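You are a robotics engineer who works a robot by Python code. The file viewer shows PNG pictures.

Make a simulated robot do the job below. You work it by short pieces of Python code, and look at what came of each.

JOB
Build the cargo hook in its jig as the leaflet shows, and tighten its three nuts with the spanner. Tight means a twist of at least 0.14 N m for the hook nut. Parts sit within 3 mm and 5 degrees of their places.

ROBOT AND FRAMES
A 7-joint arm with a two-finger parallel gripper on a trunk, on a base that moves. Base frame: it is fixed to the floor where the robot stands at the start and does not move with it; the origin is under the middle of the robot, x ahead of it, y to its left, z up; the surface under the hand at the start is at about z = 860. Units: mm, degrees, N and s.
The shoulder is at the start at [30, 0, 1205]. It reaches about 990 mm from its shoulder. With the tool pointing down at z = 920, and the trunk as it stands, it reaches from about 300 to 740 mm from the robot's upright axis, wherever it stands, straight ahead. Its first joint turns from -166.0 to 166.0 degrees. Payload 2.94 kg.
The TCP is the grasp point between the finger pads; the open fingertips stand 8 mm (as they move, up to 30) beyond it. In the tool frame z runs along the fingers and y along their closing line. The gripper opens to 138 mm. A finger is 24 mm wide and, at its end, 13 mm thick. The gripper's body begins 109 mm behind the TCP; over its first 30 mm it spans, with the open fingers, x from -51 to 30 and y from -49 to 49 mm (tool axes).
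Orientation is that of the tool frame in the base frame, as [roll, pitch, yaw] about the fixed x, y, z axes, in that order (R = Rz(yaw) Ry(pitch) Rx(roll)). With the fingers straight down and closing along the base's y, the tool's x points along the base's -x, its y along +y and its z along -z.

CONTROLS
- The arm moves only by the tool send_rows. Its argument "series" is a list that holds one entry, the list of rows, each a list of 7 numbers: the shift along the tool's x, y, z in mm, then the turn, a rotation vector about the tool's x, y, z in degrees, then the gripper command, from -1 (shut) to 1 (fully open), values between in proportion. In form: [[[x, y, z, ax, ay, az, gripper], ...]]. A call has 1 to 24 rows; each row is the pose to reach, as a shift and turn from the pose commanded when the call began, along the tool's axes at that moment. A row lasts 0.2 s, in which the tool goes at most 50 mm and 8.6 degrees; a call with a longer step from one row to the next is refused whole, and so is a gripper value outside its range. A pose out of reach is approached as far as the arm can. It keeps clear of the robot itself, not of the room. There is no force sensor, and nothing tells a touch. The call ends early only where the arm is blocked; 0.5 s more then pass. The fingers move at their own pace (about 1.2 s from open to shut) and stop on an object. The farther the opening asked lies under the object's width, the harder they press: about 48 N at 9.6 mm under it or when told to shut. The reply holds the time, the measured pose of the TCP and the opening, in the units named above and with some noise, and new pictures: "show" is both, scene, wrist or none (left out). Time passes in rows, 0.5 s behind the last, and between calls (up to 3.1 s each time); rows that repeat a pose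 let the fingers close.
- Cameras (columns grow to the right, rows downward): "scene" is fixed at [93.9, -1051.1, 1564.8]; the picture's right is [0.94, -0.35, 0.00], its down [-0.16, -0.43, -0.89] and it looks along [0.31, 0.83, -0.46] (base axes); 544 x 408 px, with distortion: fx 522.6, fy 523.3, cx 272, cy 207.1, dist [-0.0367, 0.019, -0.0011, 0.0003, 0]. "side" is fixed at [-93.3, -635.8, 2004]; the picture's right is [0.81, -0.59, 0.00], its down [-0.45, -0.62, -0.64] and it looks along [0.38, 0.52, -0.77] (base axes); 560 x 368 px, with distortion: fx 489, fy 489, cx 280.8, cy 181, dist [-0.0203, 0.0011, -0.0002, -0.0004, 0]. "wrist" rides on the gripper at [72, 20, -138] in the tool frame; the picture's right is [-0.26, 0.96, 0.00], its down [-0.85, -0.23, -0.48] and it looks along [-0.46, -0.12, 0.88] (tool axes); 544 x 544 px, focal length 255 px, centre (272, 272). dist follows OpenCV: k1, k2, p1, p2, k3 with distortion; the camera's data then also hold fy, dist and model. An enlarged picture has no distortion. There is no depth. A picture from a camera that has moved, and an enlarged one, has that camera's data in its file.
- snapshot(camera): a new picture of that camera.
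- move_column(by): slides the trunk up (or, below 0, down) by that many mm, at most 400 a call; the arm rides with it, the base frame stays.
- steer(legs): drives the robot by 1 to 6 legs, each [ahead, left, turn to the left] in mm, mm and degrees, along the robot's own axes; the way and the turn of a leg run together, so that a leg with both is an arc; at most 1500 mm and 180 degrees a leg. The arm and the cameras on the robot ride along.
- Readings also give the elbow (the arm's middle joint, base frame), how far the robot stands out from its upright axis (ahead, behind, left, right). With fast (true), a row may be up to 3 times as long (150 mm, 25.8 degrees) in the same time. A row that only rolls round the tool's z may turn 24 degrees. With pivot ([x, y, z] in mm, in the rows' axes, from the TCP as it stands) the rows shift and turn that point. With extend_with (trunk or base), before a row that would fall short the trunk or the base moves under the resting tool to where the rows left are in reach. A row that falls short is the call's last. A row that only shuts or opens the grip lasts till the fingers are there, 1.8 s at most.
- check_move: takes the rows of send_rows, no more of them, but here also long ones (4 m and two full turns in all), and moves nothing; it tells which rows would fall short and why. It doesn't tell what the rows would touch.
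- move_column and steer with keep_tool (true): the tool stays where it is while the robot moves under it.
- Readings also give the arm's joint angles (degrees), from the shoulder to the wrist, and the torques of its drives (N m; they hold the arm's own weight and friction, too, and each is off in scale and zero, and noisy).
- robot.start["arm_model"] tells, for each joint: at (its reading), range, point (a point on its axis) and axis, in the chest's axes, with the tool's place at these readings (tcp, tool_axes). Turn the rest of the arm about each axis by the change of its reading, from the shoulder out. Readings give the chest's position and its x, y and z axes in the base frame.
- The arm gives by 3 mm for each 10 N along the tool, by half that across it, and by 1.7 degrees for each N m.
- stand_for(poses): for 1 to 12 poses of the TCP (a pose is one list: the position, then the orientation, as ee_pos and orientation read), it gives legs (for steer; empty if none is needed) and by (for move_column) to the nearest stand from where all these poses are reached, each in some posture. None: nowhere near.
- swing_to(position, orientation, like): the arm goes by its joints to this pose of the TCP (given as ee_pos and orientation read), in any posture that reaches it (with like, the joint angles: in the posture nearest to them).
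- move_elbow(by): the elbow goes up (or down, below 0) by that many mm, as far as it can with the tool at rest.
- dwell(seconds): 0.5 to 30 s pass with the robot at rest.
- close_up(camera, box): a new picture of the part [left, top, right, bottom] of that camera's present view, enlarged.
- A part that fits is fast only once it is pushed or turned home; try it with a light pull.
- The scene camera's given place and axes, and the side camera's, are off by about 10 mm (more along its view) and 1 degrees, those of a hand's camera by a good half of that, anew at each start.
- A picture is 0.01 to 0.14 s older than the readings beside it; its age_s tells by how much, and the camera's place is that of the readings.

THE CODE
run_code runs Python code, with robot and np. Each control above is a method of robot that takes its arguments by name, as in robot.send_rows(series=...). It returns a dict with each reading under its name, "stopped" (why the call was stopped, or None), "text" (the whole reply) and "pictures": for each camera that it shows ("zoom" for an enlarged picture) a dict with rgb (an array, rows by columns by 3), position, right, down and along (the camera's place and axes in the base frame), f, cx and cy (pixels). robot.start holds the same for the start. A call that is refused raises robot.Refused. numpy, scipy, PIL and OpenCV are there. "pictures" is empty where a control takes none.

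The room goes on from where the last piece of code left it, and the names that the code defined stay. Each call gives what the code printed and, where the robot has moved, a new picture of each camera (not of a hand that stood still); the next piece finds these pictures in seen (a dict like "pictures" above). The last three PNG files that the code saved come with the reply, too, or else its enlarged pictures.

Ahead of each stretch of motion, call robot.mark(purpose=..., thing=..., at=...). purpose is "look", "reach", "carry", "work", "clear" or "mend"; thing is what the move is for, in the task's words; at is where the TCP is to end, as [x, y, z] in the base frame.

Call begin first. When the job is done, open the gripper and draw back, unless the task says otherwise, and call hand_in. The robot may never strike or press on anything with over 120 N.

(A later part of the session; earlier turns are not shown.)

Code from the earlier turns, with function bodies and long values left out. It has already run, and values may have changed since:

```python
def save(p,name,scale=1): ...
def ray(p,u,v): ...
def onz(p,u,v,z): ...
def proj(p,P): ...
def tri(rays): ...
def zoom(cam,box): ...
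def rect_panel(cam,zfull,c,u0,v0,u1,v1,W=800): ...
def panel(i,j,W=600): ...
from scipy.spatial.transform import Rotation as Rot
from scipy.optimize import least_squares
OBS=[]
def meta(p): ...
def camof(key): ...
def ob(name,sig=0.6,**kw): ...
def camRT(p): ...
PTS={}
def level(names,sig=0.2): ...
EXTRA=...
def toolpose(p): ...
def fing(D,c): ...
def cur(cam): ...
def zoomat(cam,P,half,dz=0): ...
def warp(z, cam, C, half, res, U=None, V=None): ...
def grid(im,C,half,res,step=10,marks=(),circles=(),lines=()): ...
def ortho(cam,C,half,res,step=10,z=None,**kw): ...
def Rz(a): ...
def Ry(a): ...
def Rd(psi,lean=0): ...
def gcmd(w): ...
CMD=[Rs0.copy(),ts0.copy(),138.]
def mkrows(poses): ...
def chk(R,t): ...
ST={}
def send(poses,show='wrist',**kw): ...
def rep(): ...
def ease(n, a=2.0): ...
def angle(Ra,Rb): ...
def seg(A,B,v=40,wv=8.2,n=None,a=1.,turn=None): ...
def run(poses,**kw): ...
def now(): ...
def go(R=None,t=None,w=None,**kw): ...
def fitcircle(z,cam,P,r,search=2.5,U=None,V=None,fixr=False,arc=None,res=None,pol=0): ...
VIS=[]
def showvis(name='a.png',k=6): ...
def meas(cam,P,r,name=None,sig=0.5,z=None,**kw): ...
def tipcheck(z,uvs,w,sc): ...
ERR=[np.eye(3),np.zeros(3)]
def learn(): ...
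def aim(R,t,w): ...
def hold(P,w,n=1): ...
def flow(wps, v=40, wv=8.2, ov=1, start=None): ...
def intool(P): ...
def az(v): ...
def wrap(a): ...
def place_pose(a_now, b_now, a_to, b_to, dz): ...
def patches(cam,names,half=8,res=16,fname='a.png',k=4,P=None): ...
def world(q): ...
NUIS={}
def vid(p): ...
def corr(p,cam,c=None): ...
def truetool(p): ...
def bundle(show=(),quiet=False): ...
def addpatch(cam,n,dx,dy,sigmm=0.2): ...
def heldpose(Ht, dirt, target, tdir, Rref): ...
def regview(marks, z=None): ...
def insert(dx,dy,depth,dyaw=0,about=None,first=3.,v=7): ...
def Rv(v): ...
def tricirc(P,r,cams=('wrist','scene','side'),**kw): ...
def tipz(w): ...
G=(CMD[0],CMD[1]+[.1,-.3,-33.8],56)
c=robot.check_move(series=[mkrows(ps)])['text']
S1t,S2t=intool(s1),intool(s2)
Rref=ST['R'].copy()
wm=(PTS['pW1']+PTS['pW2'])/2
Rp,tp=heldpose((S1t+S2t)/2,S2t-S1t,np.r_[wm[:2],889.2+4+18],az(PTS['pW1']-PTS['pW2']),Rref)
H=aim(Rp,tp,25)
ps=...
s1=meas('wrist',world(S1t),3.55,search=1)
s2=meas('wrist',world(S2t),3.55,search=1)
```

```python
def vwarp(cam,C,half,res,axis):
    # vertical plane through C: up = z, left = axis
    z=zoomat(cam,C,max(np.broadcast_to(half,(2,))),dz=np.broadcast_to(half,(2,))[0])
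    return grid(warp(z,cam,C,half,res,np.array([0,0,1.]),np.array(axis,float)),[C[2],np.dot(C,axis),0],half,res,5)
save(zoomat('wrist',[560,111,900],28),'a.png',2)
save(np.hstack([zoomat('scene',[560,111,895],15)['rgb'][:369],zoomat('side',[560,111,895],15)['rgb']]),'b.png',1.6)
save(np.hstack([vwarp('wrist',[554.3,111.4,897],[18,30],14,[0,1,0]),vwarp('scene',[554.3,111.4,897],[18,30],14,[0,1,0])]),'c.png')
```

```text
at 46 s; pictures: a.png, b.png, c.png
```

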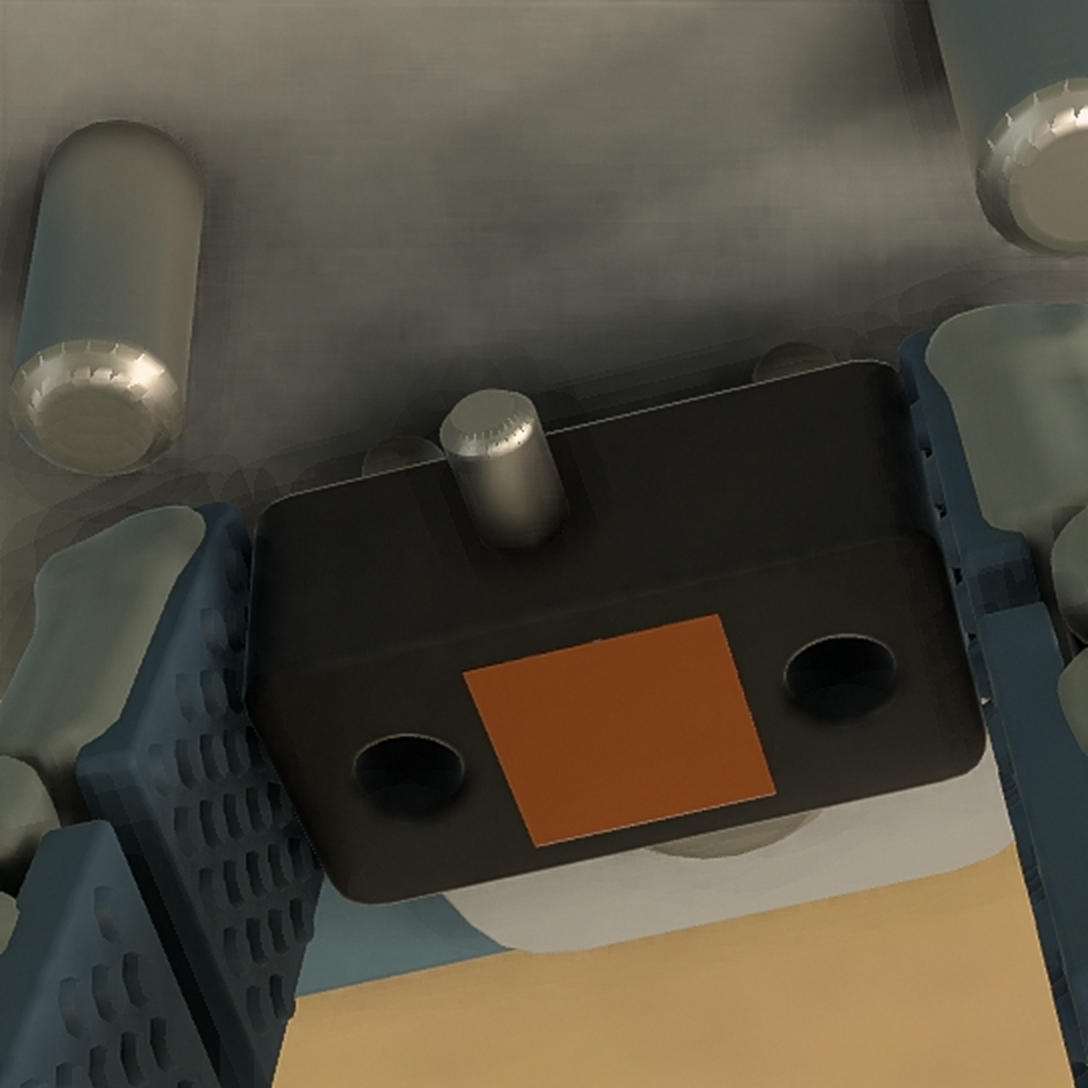

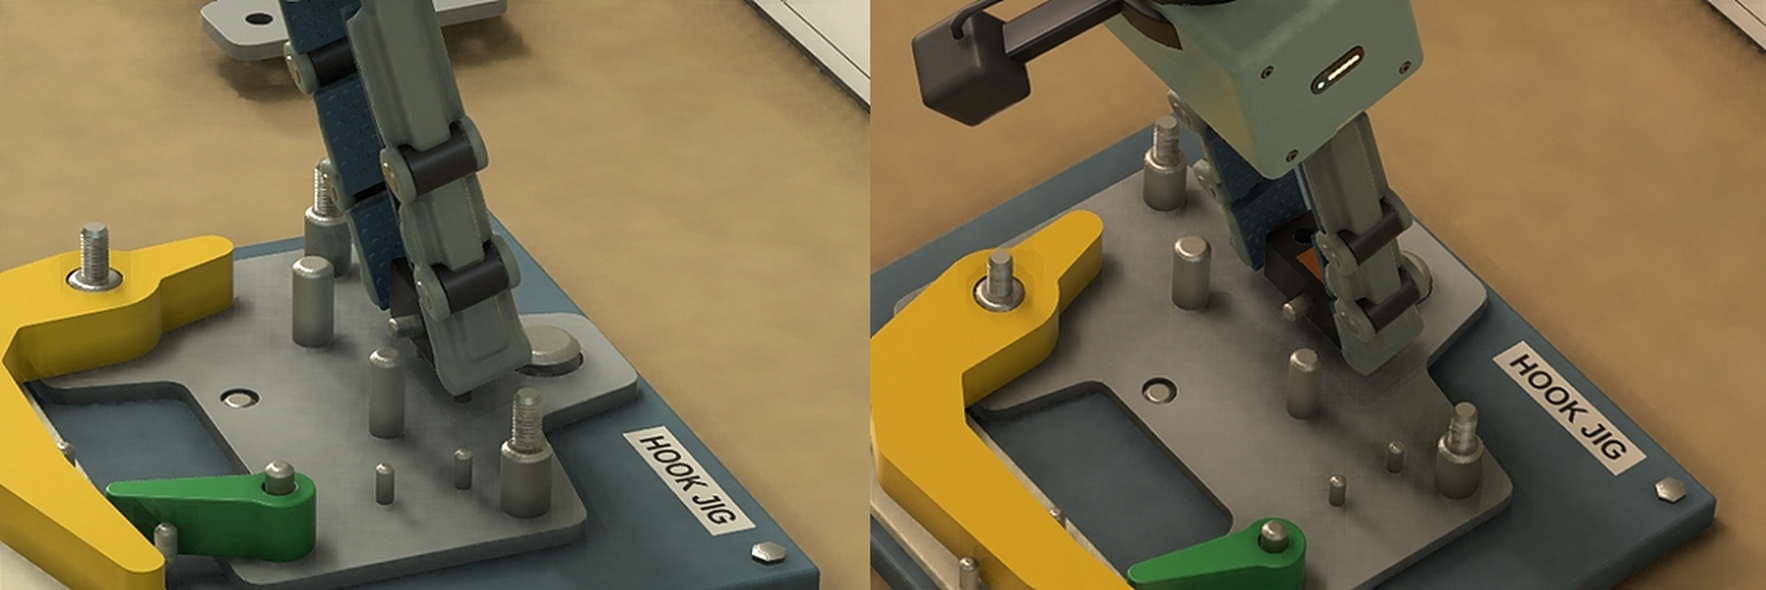

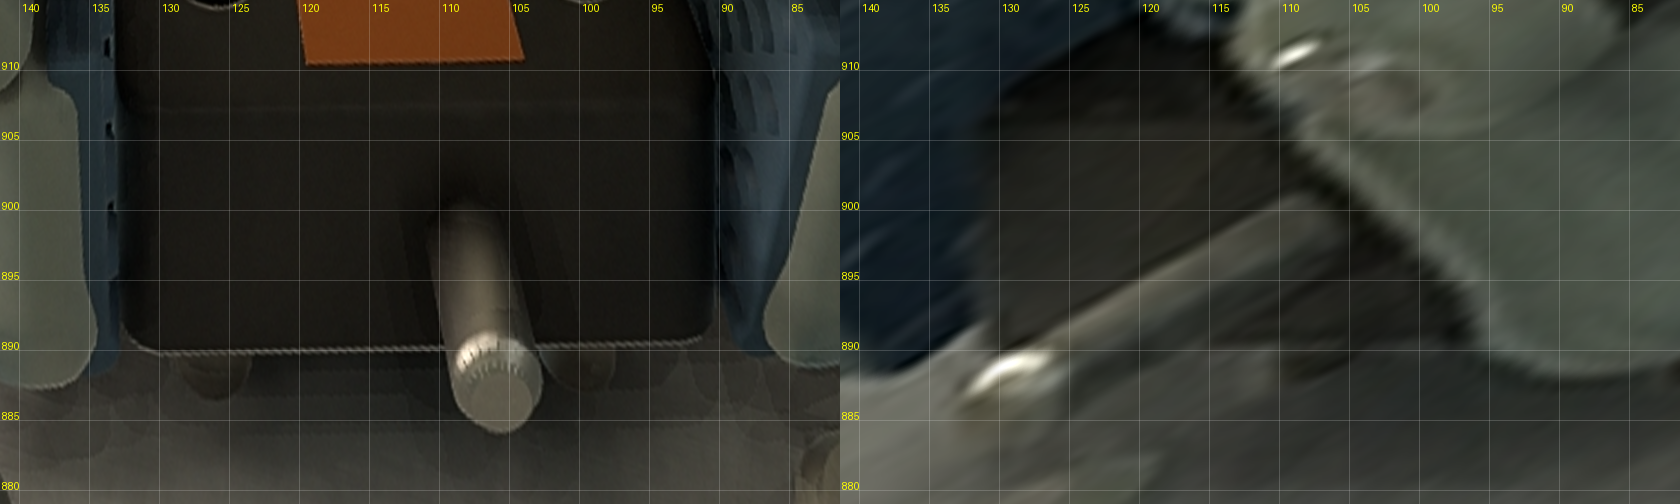

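```python
X=tricirc(s1,3.55,cams=('wrist','side'),search=1.5)
showvis('b.png')
im1=ortho('wrist',[562,111,878.3],[10,24],25,2,circles=[(*PTS['pW1'][:2],2.5),(*PTS['pW2'][:2],2.5)])
im2=ortho('wrist',[540,115,878.3],[14,40],15,2,circles=[(*PTS['pL'][:2],5.75),(*PTS['pR'][:2],4.75)])
save(np.vstack([im1,im2]),'a.png')
save(np.hstack([ortho('side',[562,115,907.8],20,18,2,circles=[(*s1[:2],3.55)]),ortho('wrist',[562,115,907.8],20,18,2,circles=[(*s1[:2],3.55)])]),'c.png')
print(PTS['pW1'],PTS['pW2'],np.degrees(Rot.from_matrix(ST['R']@Rref.T).as_rotvec()))
```

```text
tri [565.16 125.28 906.86] [0.0, 0.0]
[563.72565543  97.62749696 889.16082457] [563.22909557 125.56676782 889.2116225 ] [  0.16681242  -0.81731394 -38.9929679 ]
at 46 s; pictures: b.png, a.png, c.png
```

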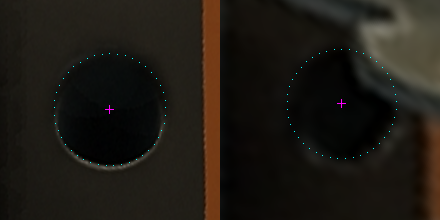

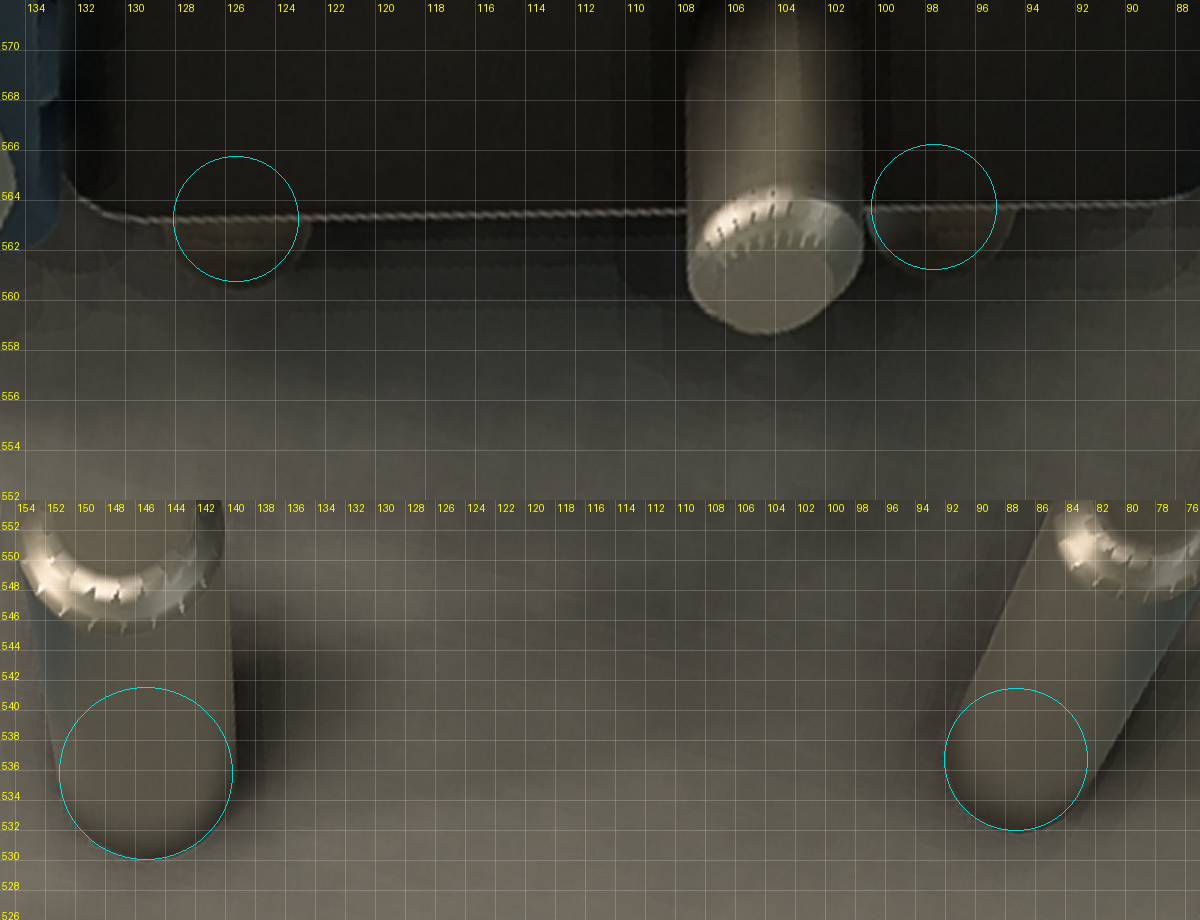

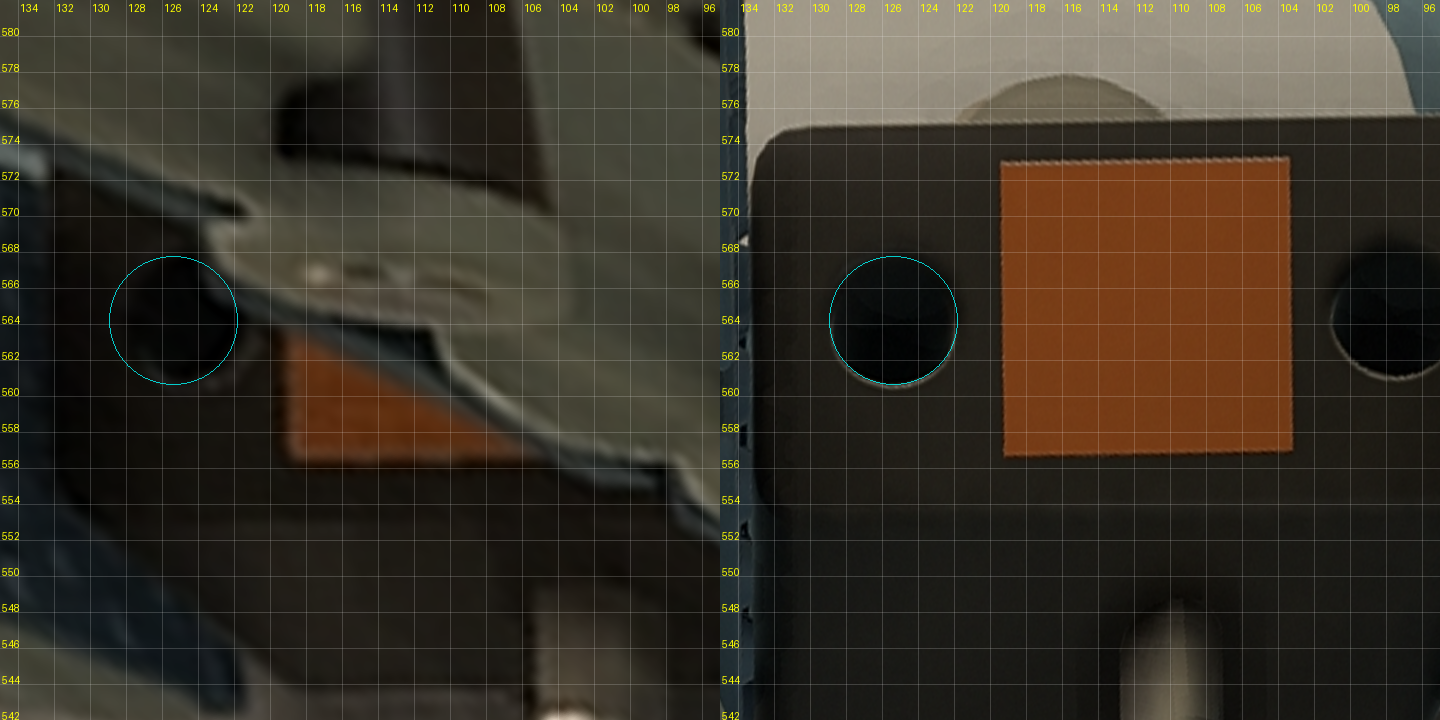

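```python
s1=meas('wrist',s1+[.8,0,-.85],3.58,search=.75);s2=meas('wrist',s2+[.8,0,-.85],3.58,search=.75);VIS.clear()
S1t,S2t=intool(s1),intool(s2)
robot.mark(purpose='mend',thing='black switch',at=[555.,111.,924.])
t0=CMD[1].copy()
ps=[(CMD[0],t0+[0,0,8],25),(CMD[0],t0+[-.6,0,16],25),(Rv([0,.3,0])@CMD[0],t0+[-1.1,0,17.5],25),(Rv([0,.3,0])@CMD[0],t0+[-1.1,0,15.5],25)]
r=run(ps)
L=regview([('pSm',5.48,dict(search=2.5)),('pA',3.0,dict(search=2.5)),('pC',3.0,dict(search=2.5)),('pK',2.1,dict(search=2.5))])
s1=meas('wrist',world(S1t),3.55,search=1);s2=meas('wrist',world(S2t),3.55,search=1)
print('offset',(wm-(s1+s2)/2).round(2),az(s2-s1),np.degrees(Rot.from_matrix(ST['R']@Rref.T).as_rotvec()));VIS.clear()
save(np.hstack([ortho('side',[562,115,s1[2]+.5],20,18,2),ortho('wrist',[562,115,s1[2]+.5],20,18,2)]),'c.png')
```

```text
wrist None [565.01 125.29 907.  ] r 3.61 shift [ 0.03 -0.06]
wrist None [565.46  97.2  907.07] r 3.65 shift [ 0.07 -0.28]
t=47.1 pos [553.32 111.62 926.3 ] err [-0.71  1.2   0.77] rot err [ 0.13 -0.31  0.26] w 44.0 stopped None
  pSm [-0.21  0.34] r 5.49;  pA [-0.18  0.4 ] r 2.96;  pC [-0.57  0.84] r 2.97;  pK [-0.47  0.35] r 2.41;
 view [ 0.23 -0.29  0.16 -0.08 -0.12  0.04] res mm [ 0.03 -0.15 -0.02 -0.01 -0.31  0.07  0.2   0.07]
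wrist None [562.24 125.45 910.6 ] r 3.61 shift [ 0.03 -0.02]
wrist None [562.76  97.39 910.58] r 3.65 shift [0.04 0.02]
offset [  0.98   0.18 -21.4 ] -88.94833339511784 [  0.09533754  -0.10276086 -38.89053529]
at 47 s; pictures: scene, wrist, side, c.png
```

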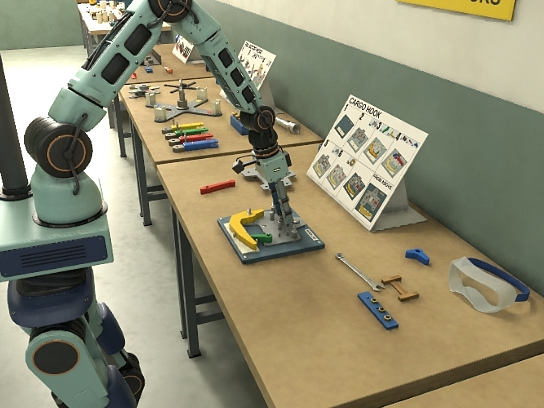

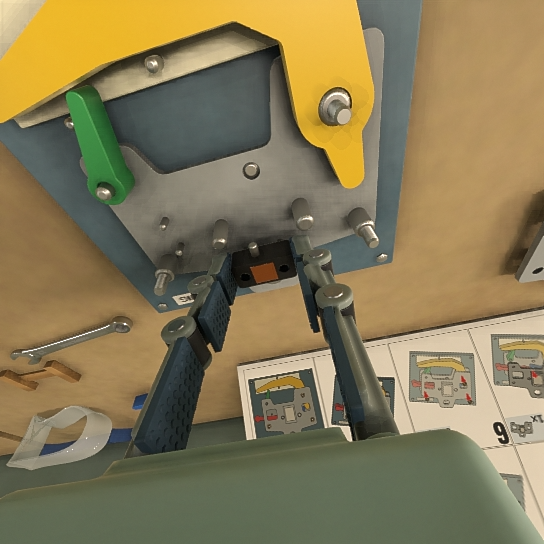

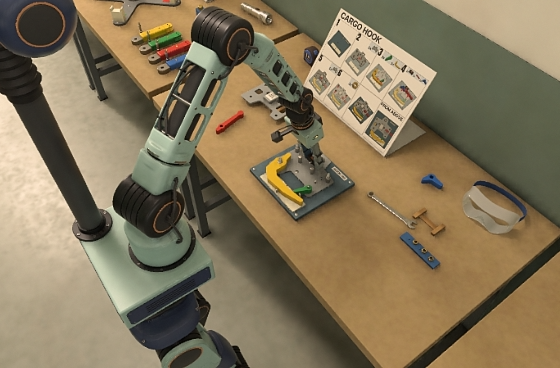

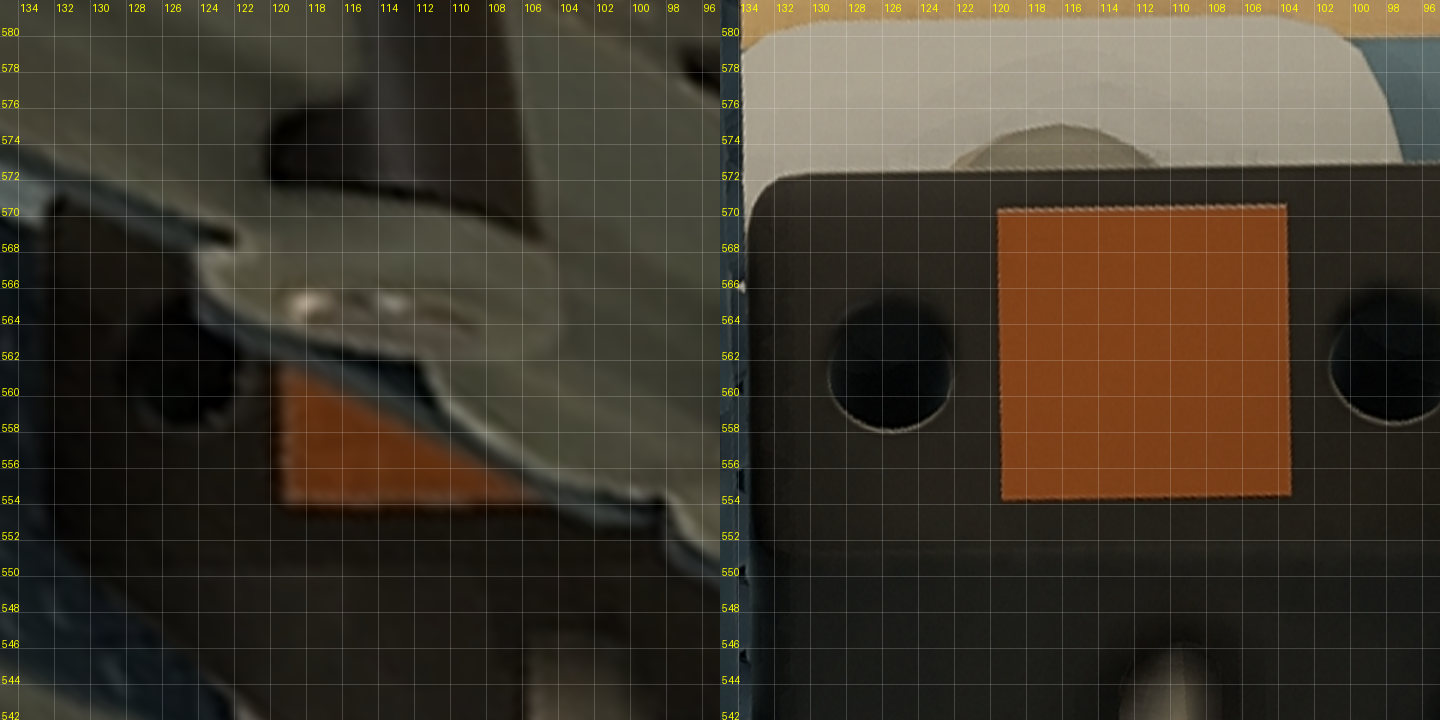

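```python
robot.mark(purpose='carry',thing='black switch',at=[554.5,111.5,912.])
z0=ST['t'][2]
r=insert(.6,0,7.5,v=3.5,first=2)
if z0-ST['t'][2]>5.3:
    r=insert(0,0,8.3,v=4,first=6)
L=regview([('pSm',5.48,dict(search=2.5)),('pA',3.0,dict(search=2.5)),('pC',3.0,dict(search=2.5)),('pK',2.1,dict(search=2.5))])
s1=meas('wrist',world(S1t),3.55,search=1);s2=meas('wrist',world(S2t),3.55,search=1)
print('offset',(wm-(s1+s2)/2).round(2),az(s2-s1));VIS.clear()
save(zoomat('wrist',[560,111,890],28),'a.png',1.6)
```

```text
t=48.0 pos [555.7  109.86 918.35] err [ 1.06 -0.55  0.32] rot err [ 0.04 -0.27  0.11] w 44.0 stopped None
went down 8.11 of 7.5 dtq [ 0.31 -0.09  0.71  0.15  0.07 -0.01 -0.03]
t=48.9 pos [555.44 111.03 911.97] err [0.8  0.62 2.24] rot err [ 0.07 -0.39  0.12] w 44.0 stopped None
went down 6.39 of 8.3 dtq [ 0.09  0.99 -0.54  0.91  0.05  0.23 -0.07]
  pSm [ 0.43 -0.28] r 5.47;  pA [ 0.59 -0.38] r 2.94;  pC [-0.4  0.5] r 2.96;  pK [0.04 0.13] r 2.40;
 view [-0.54  0.45  0.58 -0.13 -0.1   0.11] res mm [ 0.03 -0.16 -0.01 -0.04 -0.27  0.07  0.17  0.1 ]
wrist None [563.61 125.56 896.67] r 3.59 shift [ 0.01 -0.01]
wrist None [564.05  97.5  896.71] r 3.61 shift [-0.01  0.02]
offset [-0.35  0.06 -7.5 ] -89.09064884278747
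at 49 s; pictures: scene, wrist, side, a.png
```

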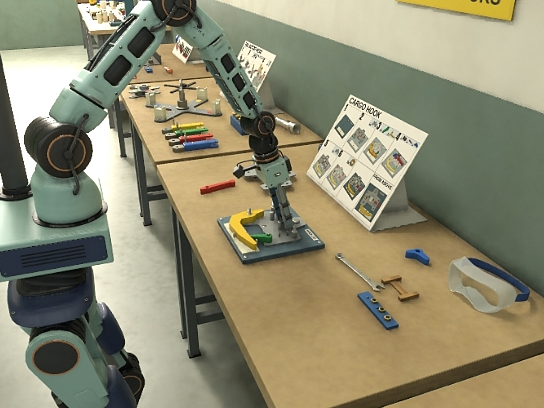

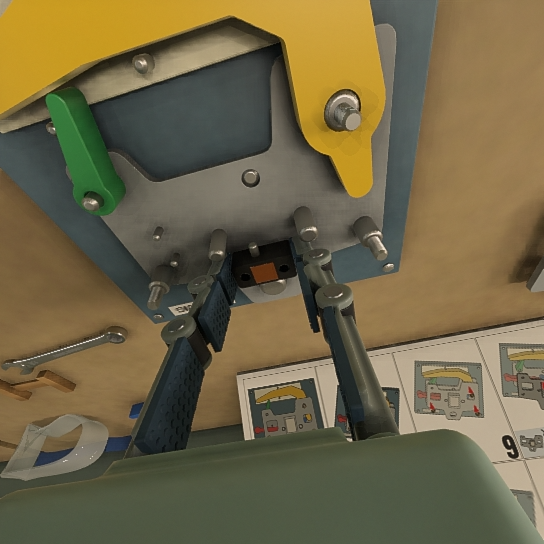

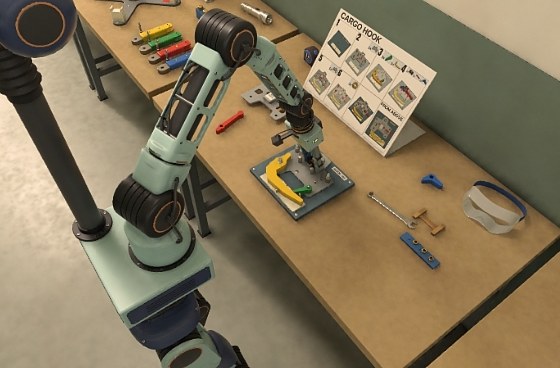

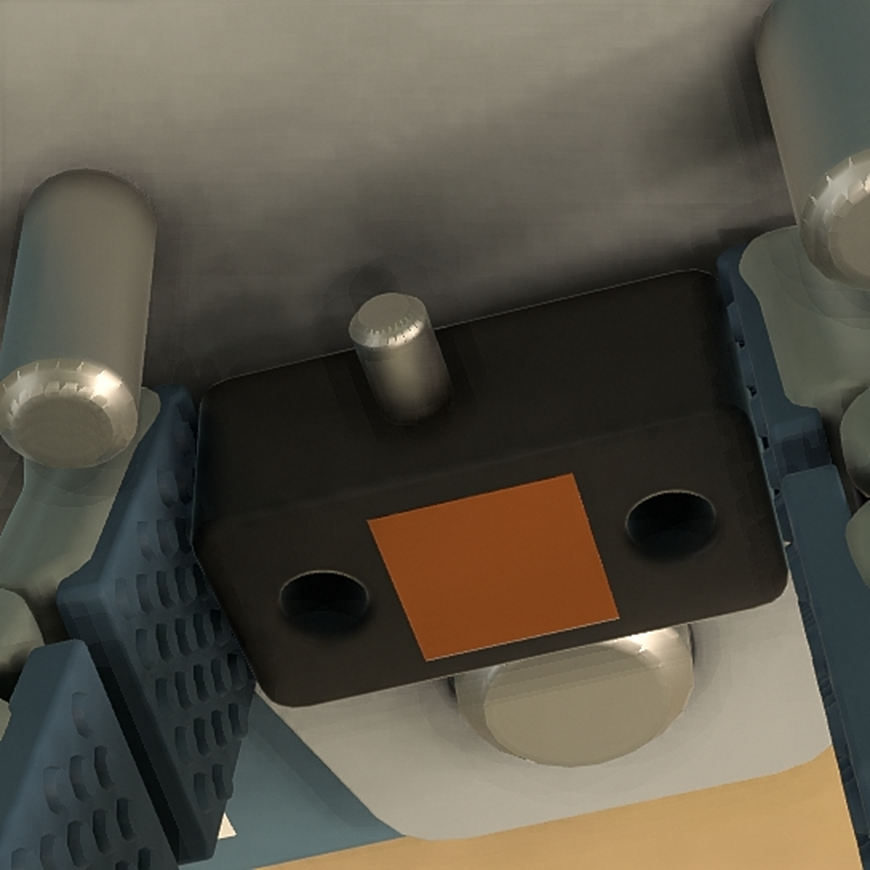

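```python
robot.mark(purpose='clear',thing='black switch',at=[float(x) for x in CMD[1]+[0,0,50]])
r=run(hold(now(),55))
rdir=12.0; u=Rz(rdir)@[1,0,0]
Gr=np.r_[(PTS['red0']+13*u)[:2],858.4+4+28.3]
ERR[1]=np.array([.5,.6,1.])
H=aim(Rd(rdir),Gr+[0,0,32],38)
ps=flow([(CMD[0],CMD[1]+[0,0,50],55,dict(v=28)),(H[0],H[1]+[0,0,28],38,dict(ov=1)),(H[0],H[1],38,dict(n=3,ov=1))],v=42); print(len(ps))
robot.mark(purpose='reach',thing='red lever',at=[float(x) for x in Gr])
r=run(ps)
rh=meas('wrist',PTS['red0'],5.25); print(intool(rh))
save(ortho('wrist',[455,428,876.4],[65,35],8,5,marks=[ST['t']]),'a.png');VIS.clear()
```

```text
t=49.4 pos [553.77 109.98 911.26] err [-0.86 -0.44  1.53] rot err [ 0.   -0.16  0.11] w 55.2 stopped None
12
t=52.3 pos [433.47 426.37 925.47] err [0.26 1.2  3.77] rot err [0.11 0.09 0.08] w 38.1 stopped None
wrist None [421.47 422.71 876.54] r 5.33 shift [ 0.48 -0.36]
[12.43359943 -1.17410922 48.94799447]
at 52 s; pictures: scene, wrist, side, a.png
```

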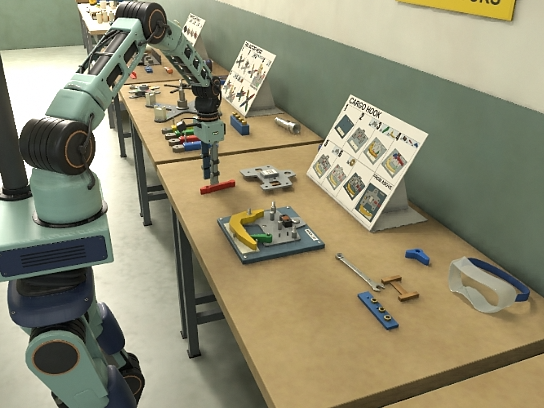

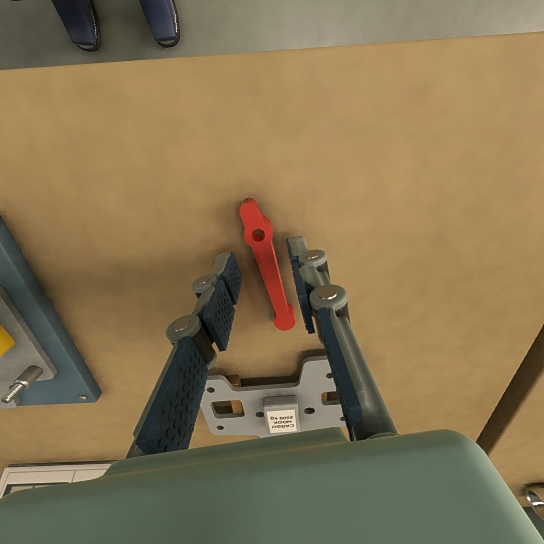

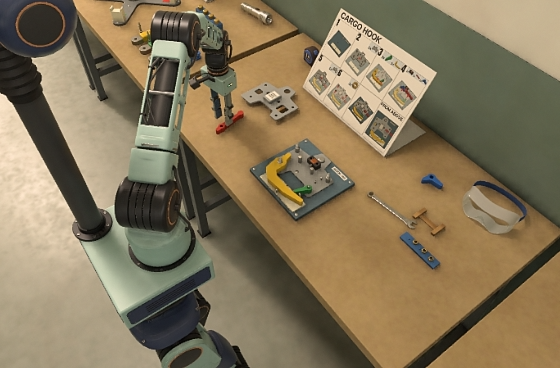

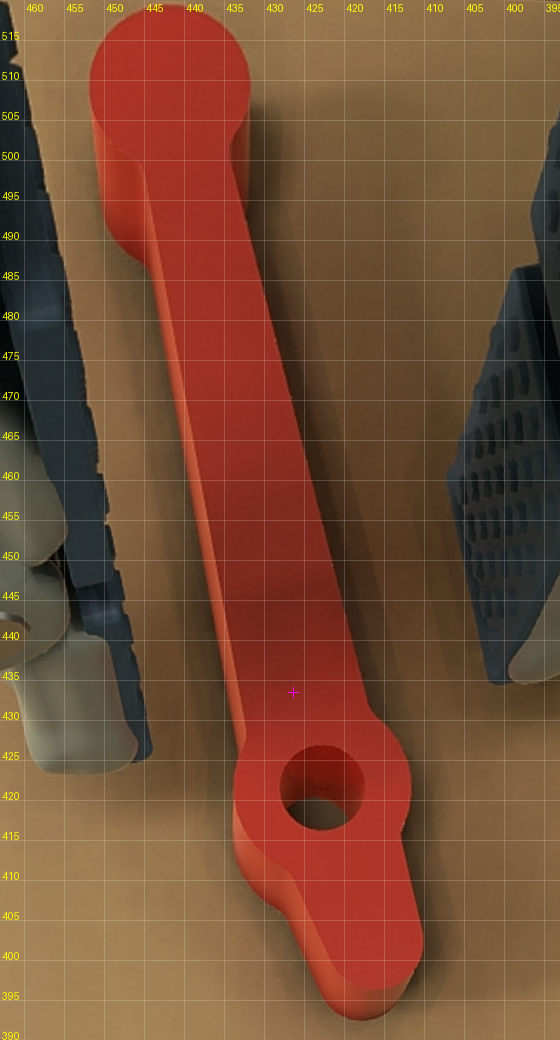

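```python
NS=np.array([.9,.9,1.2,.12,.12,.15])
L=regview([('red0',5.25,dict(search=2)),('covA',4.55,dict(search=6)),('covK',4.55,dict(search=6))])
rh=meas('wrist',PTS['red0'],5.25);rk=meas('wrist',[508,441.5,876.5],10,arc=(-130,150));print(np.linalg.norm(rk-rh),az(rk-rh),intool(rh),ST['t'],ST['r']['ee_pos'],CMD[1])
rk2=meas('scene',[508,441.5,876.5],10,arc=(-130,150))
showvis('b.png')
```

```text
red0 [ 0.48 -0.36] r 5.34;  covA [3.06 0.71] r 4.65;  covK [ 3.2  -1.25] r 4.65;
 view [ 0.51  0.21 -2.63 -0.04  0.06 -0.02] res mm [ 0.02  0.03 -0.01 -0.03 -0.    0.01]
wrist None [420.97 423.05 876.54] r 5.27 shift [-0.02 -0.02]
wrist None [507.36 441.83 876.5 ] r 9.94 shift [-0.64  0.33]
88.41394827176204 12.26325086094069 [13.35016037 -0.81132125 46.33194723] [433.97186059 426.57755409 922.83771801] [433.8, 426.5, 923.2] [433.2051955  425.17191949 921.7       ]
scene None [507.5 442.  876.5] r 9.94 shift [-0.5  0.5]
at 52 s; pictures: b.png
```

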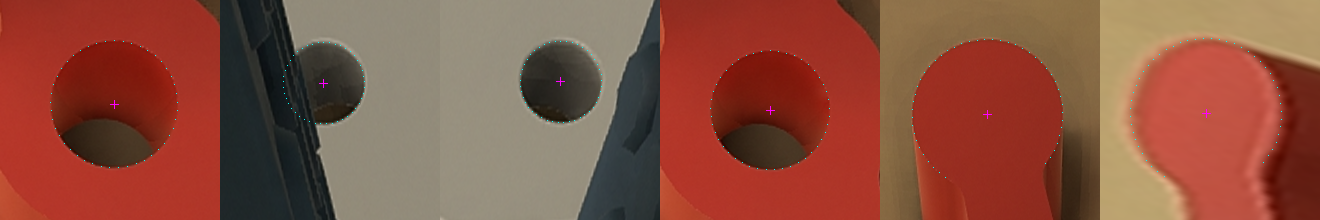

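```python
def regview(marks,quiet=False):
    p=ST['pic']; v=vid(p); L=[]; NUIS.pop(v,None); t_raw=toolpose(p)[1]; ee=np.array(ST['r']['ee_pos'])
    NUIS[v]=np.r_[.6*(ee-t_raw),0,0,0]
    for n,r_,kw in marks:
        try:
            zz=zoomat('wrist',PTS[n],r_+7); Q,rr=fitcircle(zz,'wrist',PTS[n],r_,**{'search':2.5,**kw})
        except Exception as e: print('miss',n); continue
        L.append((n,zz,proj(corr(zz,'wrist'),Q)))
        if not quiet: print(' ',n,(Q-PTS[n])[:2].round(2),'r %.2f'%rr,end=';')
    def f(x):
        NUIS[v]=x
        return np.concatenate([(proj(corr(zz,'wrist'),PTS[n])-uv)*np.linalg.norm(PTS[n]-zz['position'])/zz['f']/.12 for n,zz,uv in L]+[x/NS,(t_raw+x[:3]-ee)/.8])
    s=least_squares(f,NUIS[v].copy(),loss='soft_l1',f_scale=1.5); e=f(s.x); NUIS[v]=s.x
    ST['R'],ST['t']=truetool(p)
    print('\n true-cmd',(ST['t']-CMD[1]).round(2),'true-ee',(ST['t']-ee).round(2),'view',s.x.round(2),'res',(e[:-9]*.12).round(2))
    return L
G=(Rz(.2)@CMD[0],CMD[1]+CMD[0]@[.8,-.8,0]+[0,0,-32],38)
r=run(seg(now(),G,v=20)+hold(G,5))
L=regview([('covA',4.55,dict(search=4)),('covK',4.55,dict(search=4)),('covC',4.55,dict(search=4))])
rh=meas('wrist',PTS['red0'],5.25);rk=meas('wrist',[507.4,441.9,876.5],10,arc=(-130,150));print(np.linalg.norm(rk-rh),az(rk-rh),intool(rh))
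rk2=meas('scene',[507.4,441.9,876.5],10,arc=(-130,150))
showvis('b.png')
```

```text
t=53.7 pos [433.56 426.64 890.11] err [0.97 2.42 0.41] rot err [ 0.21  0.06 -0.1 ] w 20.8 stopped None
  covA [ 4.26 -4.05] r 4.29;  covK [-0.61  0.51] r 4.49;  covC [1.29 1.98] r 4.57;
 true-cmd [-5.72  3.37  3.13] true-ee [-5.93  2.29  1.33] view [-6.69  0.95  2.71 -0.61  0.   -0.14] res [ 2.67 -0.12  0.05  1.92 -2.18 -0.12]
wrist None [418.44 420.33 876.54] r 5.26 shift [-2.55 -2.74]
wrist None [506.29 438.47 876.5 ] r 10.13 shift [-1.11 -3.43]
89.70225799303735 11.67238744434047 [ 9.71142046 -5.24968092 16.3501818 ]
scene None [506.7  439.02 876.5 ] r 10.24 shift [-0.7  -2.88]
at 54 s; pictures: scene, wrist, side, b.png
```

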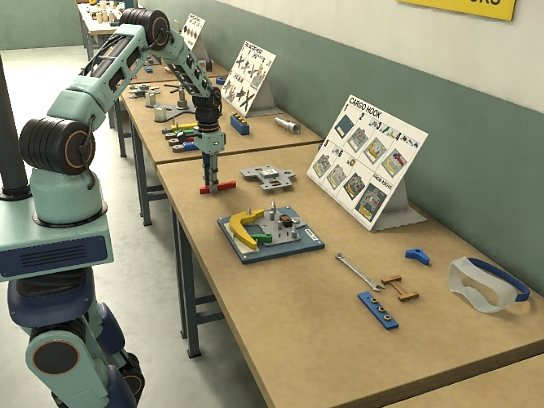

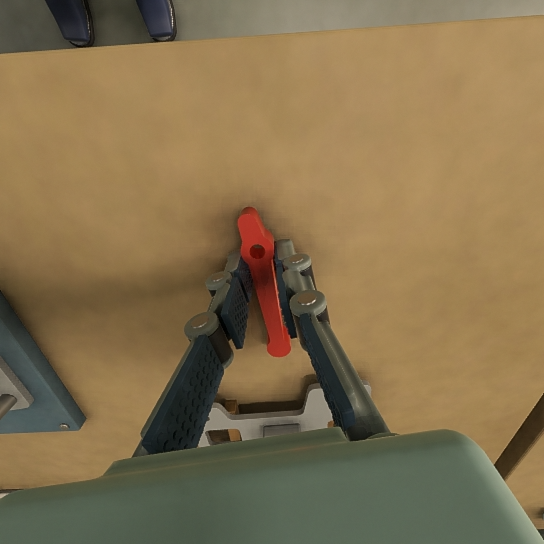

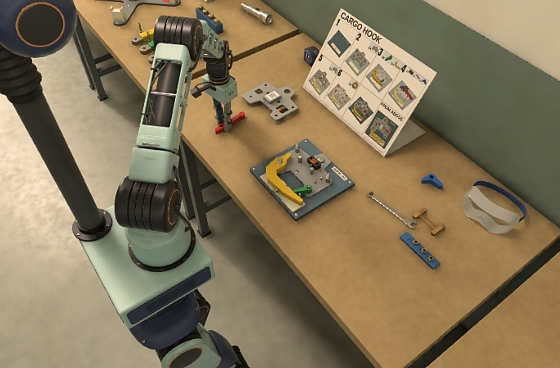

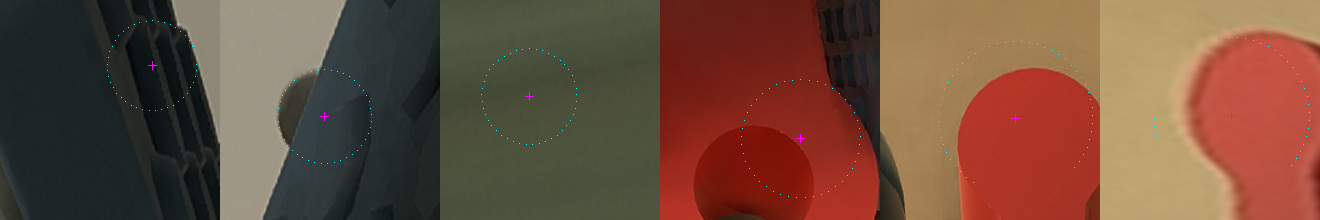

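```python
L=regview([])
rh=meas('wrist',PTS['red0'],5.25,search=3);rk=meas('wrist',[507.4,439,876.5],10,arc=(-130,150),search=4);print(np.linalg.norm(rk-rh),az(rk-rh),intool(rh),intool(rk))
rk2=tricirc([507.4,439,876.5],10,arc=(-130,150),search=4)
showvis('b.png')
save(zoomat('wrist',[440,425,876],40),'a.png',1.8)
```

```text
true-cmd [0.54 1.66 1.4 ] true-ee [ 0.33  0.58 -0.4 ] view [-0.43 -0.76  0.98  0.    0.    0.  ] res []
wrist None [419.75 423.06 876.54] r 5.26 shift [-1.24 -0.01]
wrist None [507.41 434.78 876.5 ] r 9.96 shift [ 0.01 -4.22]
88.44568659341259 7.614995694902187 [13.67628343 -0.0058944  14.56270453] [-74.49834477  -6.92502492  14.55543297]
tri [507.75 434.76 876.38] [0.1, 0.2, 0.1]
at 54 s; pictures: b.png, a.png
```

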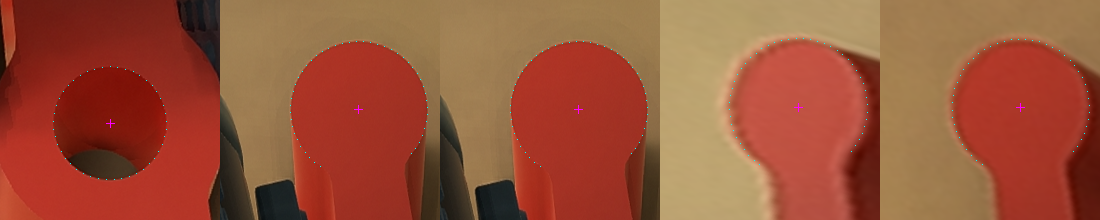

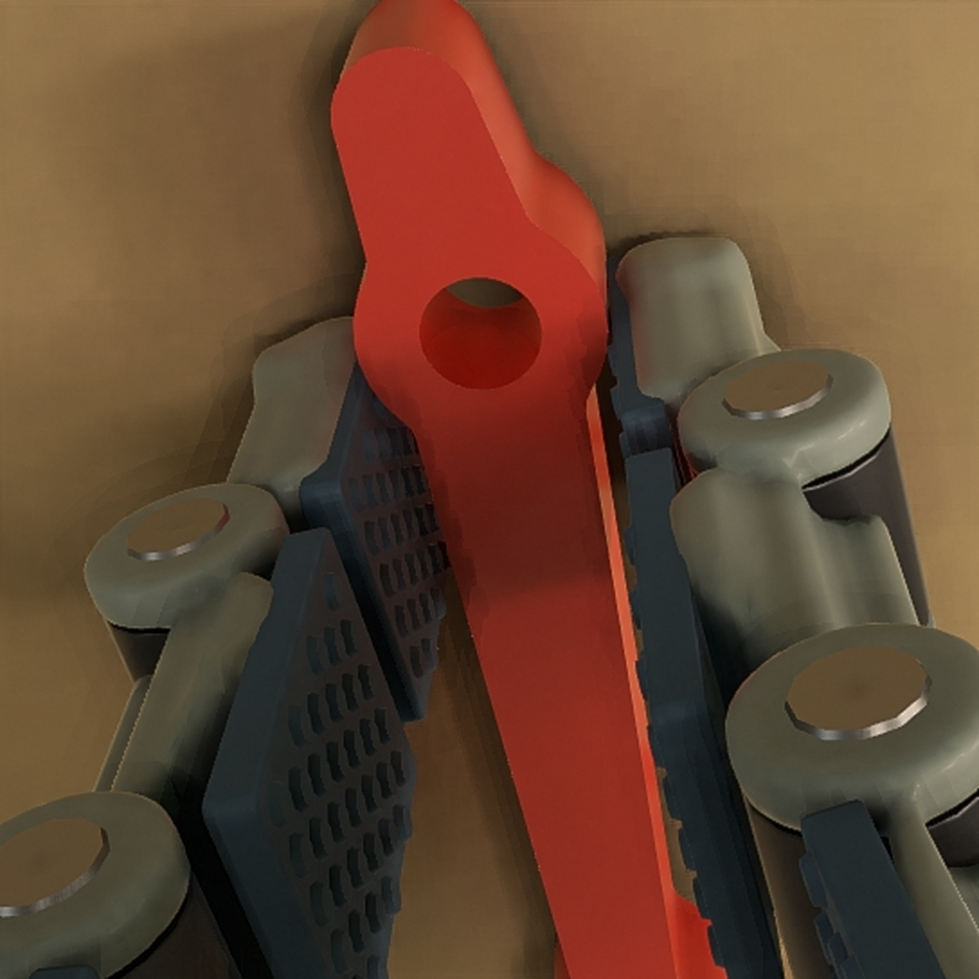

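```python
RHt,RKt=intool(rh),intool(rk); Rref=ST['R'].copy()
Rp,tp=heldpose(RHt,RKt-RHt,np.r_[PTS['pR'][:2],903+4+18],-94.5,Rref)
ERR[1]=np.array([.5,.9,.6])
H=aim(Rp,tp,5)
ps=flow([(CMD[0],CMD[1]+[0,0,70],5,dict(v=28)),(H[0],H[1]+[0,0,21],5,dict(ov=2)),(H[0],H[1],5,dict(v=12,ov=0))],v=42);print(len(ps))
robot.mark(purpose='carry',thing='red lever',at=[float(x) for x in tp-[0,0,29]])
r=run(ps)
L=regview([('pSm',5.48,{}),('pA',3.0,{}),('pB',3.0,{}),('pL',4.1,{})])
rh=meas('wrist',world(RHt),5.25,search=2);rk=meas('wrist',world(RKt),10,arc=(-230,40),search=3)
print('offset',(PTS['pR']-rh).round(2),az(rk-rh),np.linalg.norm(rk-rh))
tricirc(world(RKt),10,arc=(-230,40),search=3)
showvis('b.png',9)
save(zoomat('scene',[520,70,900],70),'a.png',2)
```

```text
18
t=57.7 pos [536.81  72.06 942.26] err [ 0.68 -0.62  3.3 ] rot err [-0.04 -0.29 -0.08] w 20.8 stopped None
  pSm [-0.66 -0.48] r 5.50;  pA [-0.14 -0.13] r 2.97;  pB [-0.28  0.73] r 2.98;  pL [-0.77 -0.41] r 3.78;
 true-cmd [ 0.23 -0.69  2.48] true-ee [ 0.87 -0.01 -0.66] view [-0.45 -0.07 -0.82  0.15  0.02 -0.06] res [ 0.04 -0.26 -0.65  0.09  0.03  1.13  0.19 -0.47]
wrist None [536.48  85.82 926.91] r 5.26 shift [-0.04  0.12]
wrist None [528.11  -2.15 926.67] r 9.96 shift [-1.26  0.3 ]
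offset [  0.2    1.44 -23.9 ] -95.4364390004188 88.36817865839672
tri [528.34  -1.74 927.1 ] [0.1, 0.2, 0.1]
at 58 s; pictures: scene, wrist, side, b.png, a.png
```

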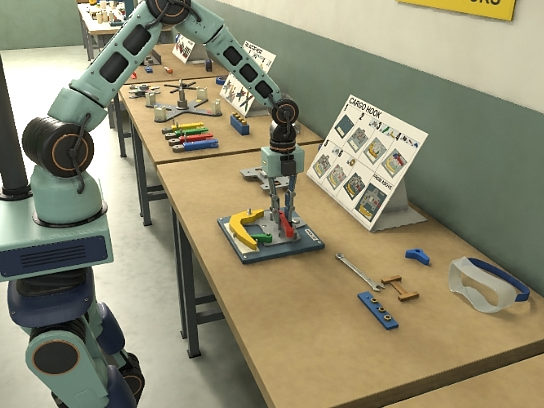

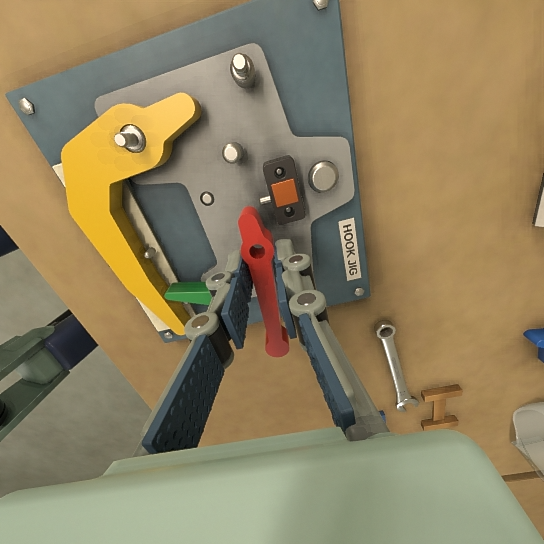

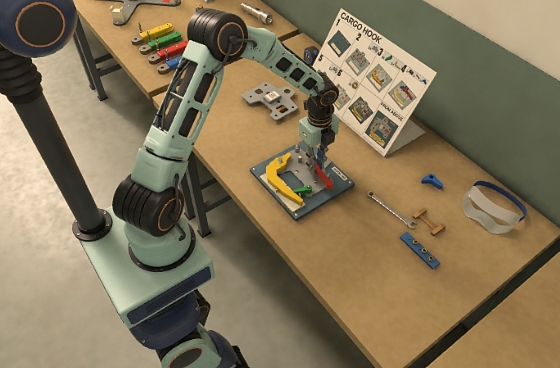

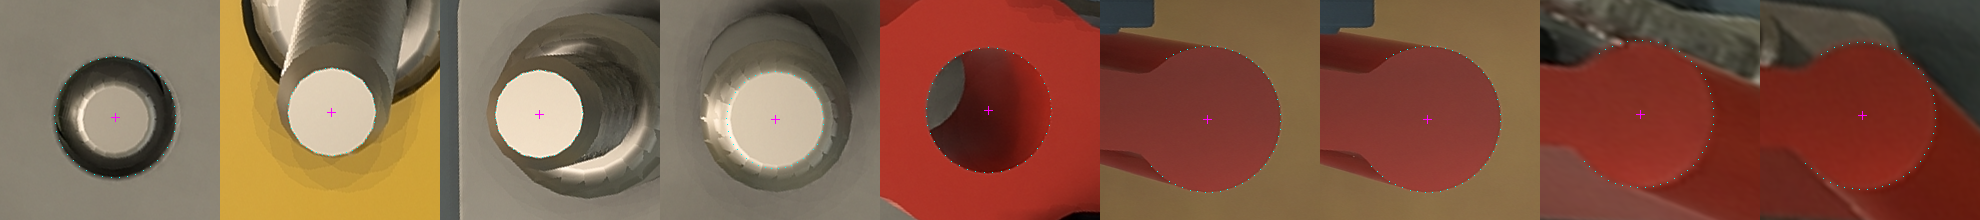

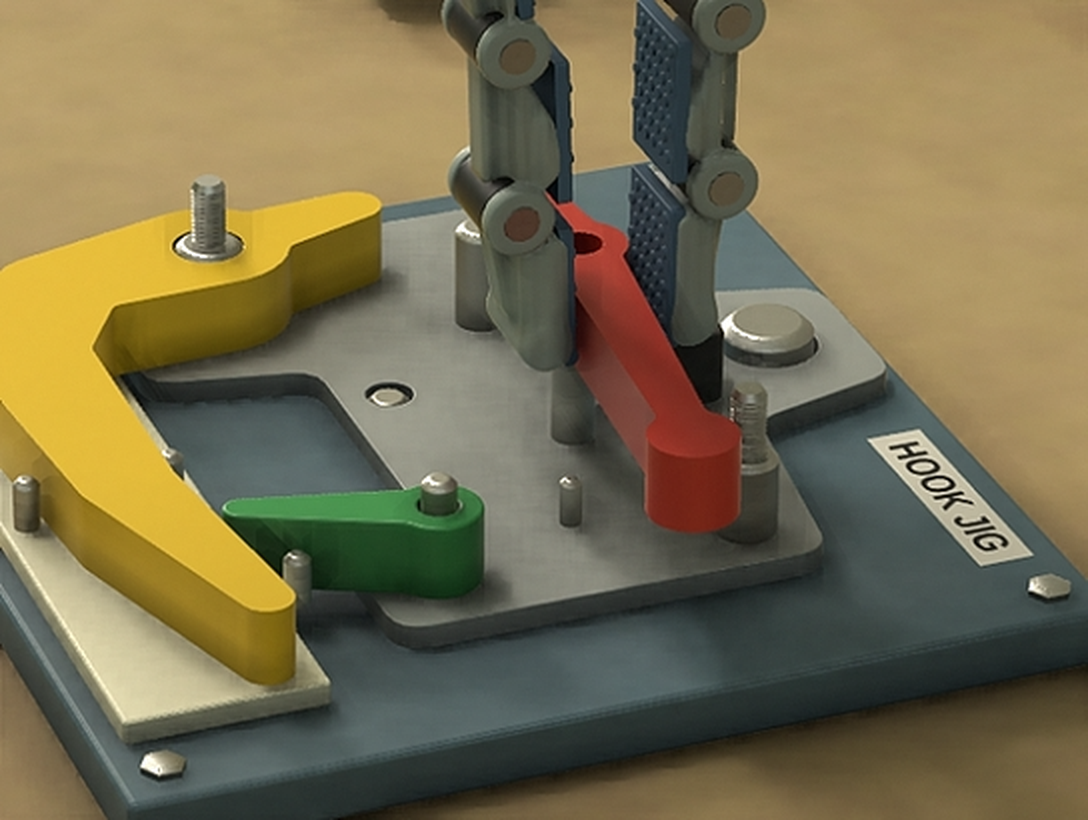

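```python
def addL(L,skip=()):
    for n,zz,uv in L:
        if n not in skip: OBS.append(('wrist',meta(zz),n,uv[0],uv[1],.12*zz['f']/np.linalg.norm(PTS[n]-zz['position'])))
addL(L)
PTS['knob1']=np.array([528.3,-1.8,927.])
for c in('wrist','scene','side'): meas(c,PTS['knob1'],10,'knob1',arc=(-230,40),search=1,sig=.25)
PTS['pB']=np.array([555.1,184.9,913.9])
meas('scene',PTS['pB'],3.0,'pB',search=1,sig=.4,arc=(-20,200))
meas('wrist',[563.2,125.5,896.4],3.55,search=1);meas('wrist',[563.7,97.6,896.4],3.55,search=1)
EXTRA.append(level(['pA','pB','pC'],.15))
bundle(show=['pA','pB','pC','pL','pR','pK','pSm'],quiet=True)
ST['R'],ST['t']=truetool(ST['pic'])
rh=meas('wrist',world(RHt),5.25,search=2);rk=meas('wrist',PTS['knob1'],10,arc=(-230,40),search=1)
print('offset',(PTS['pR']-rh).round(2),az(rk-rh),ST['t'])
showvis('b.png',8)
```

```text
wrist knob1 [528.18  -1.83 927.  ] r 9.93 shift [-0.12 -0.03]
scene knob1 [528.59  -1.62 927.  ] r 10.03 shift [0.29 0.18]
side knob1 [528.46  -1.52 927.  ] r 10.04 shift [0.16 0.28]
scene pB [555.09 185.77 913.9 ] r 2.85 shift [-0.01  0.87]
wrist None [563.04 124.91 896.4 ] r 3.41 shift [-0.16 -0.59]
wrist None [563.32  97.14 896.4 ] r 3.49 shift [-0.38 -0.46]
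wrist [ 3.53 -5.94 -4.39 -0.28  0.75 -0.53] sd [0.42 0.76 1.3  0.09 0.1  0.08]
rms/sig 0.42
pA [477.29 168.39 914.06] [0.4 0.4 1.6]
pB [555.04 185.33 914.19] [0.4 0.4 1.6]
pC [557.04  35.44 914.12] [0.5 0.5 1.6]
pL [535.59 145.26 903.44] [0.4 0.4 1.6]
pR [536.61  87.4  903.34] [0.4 0.4 1.6]
pK [487.22  38.77 903.23] [0.4 0.5 1.6]
pSm [503.93 118.92 878.74] [0.4 0.4 1.6]
wrist None [536.66  86.14 927.37] r 5.26 shift [-0.12  0.12]
wrist None [528.6   -1.52 927.36] r 9.93 shift [ 0.02 -0.05]
offset [ -0.05   1.26 -24.03] -95.25415361572408 [536.65579413  72.33009604 941.92154808]
at 58 s; pictures: b.png
```

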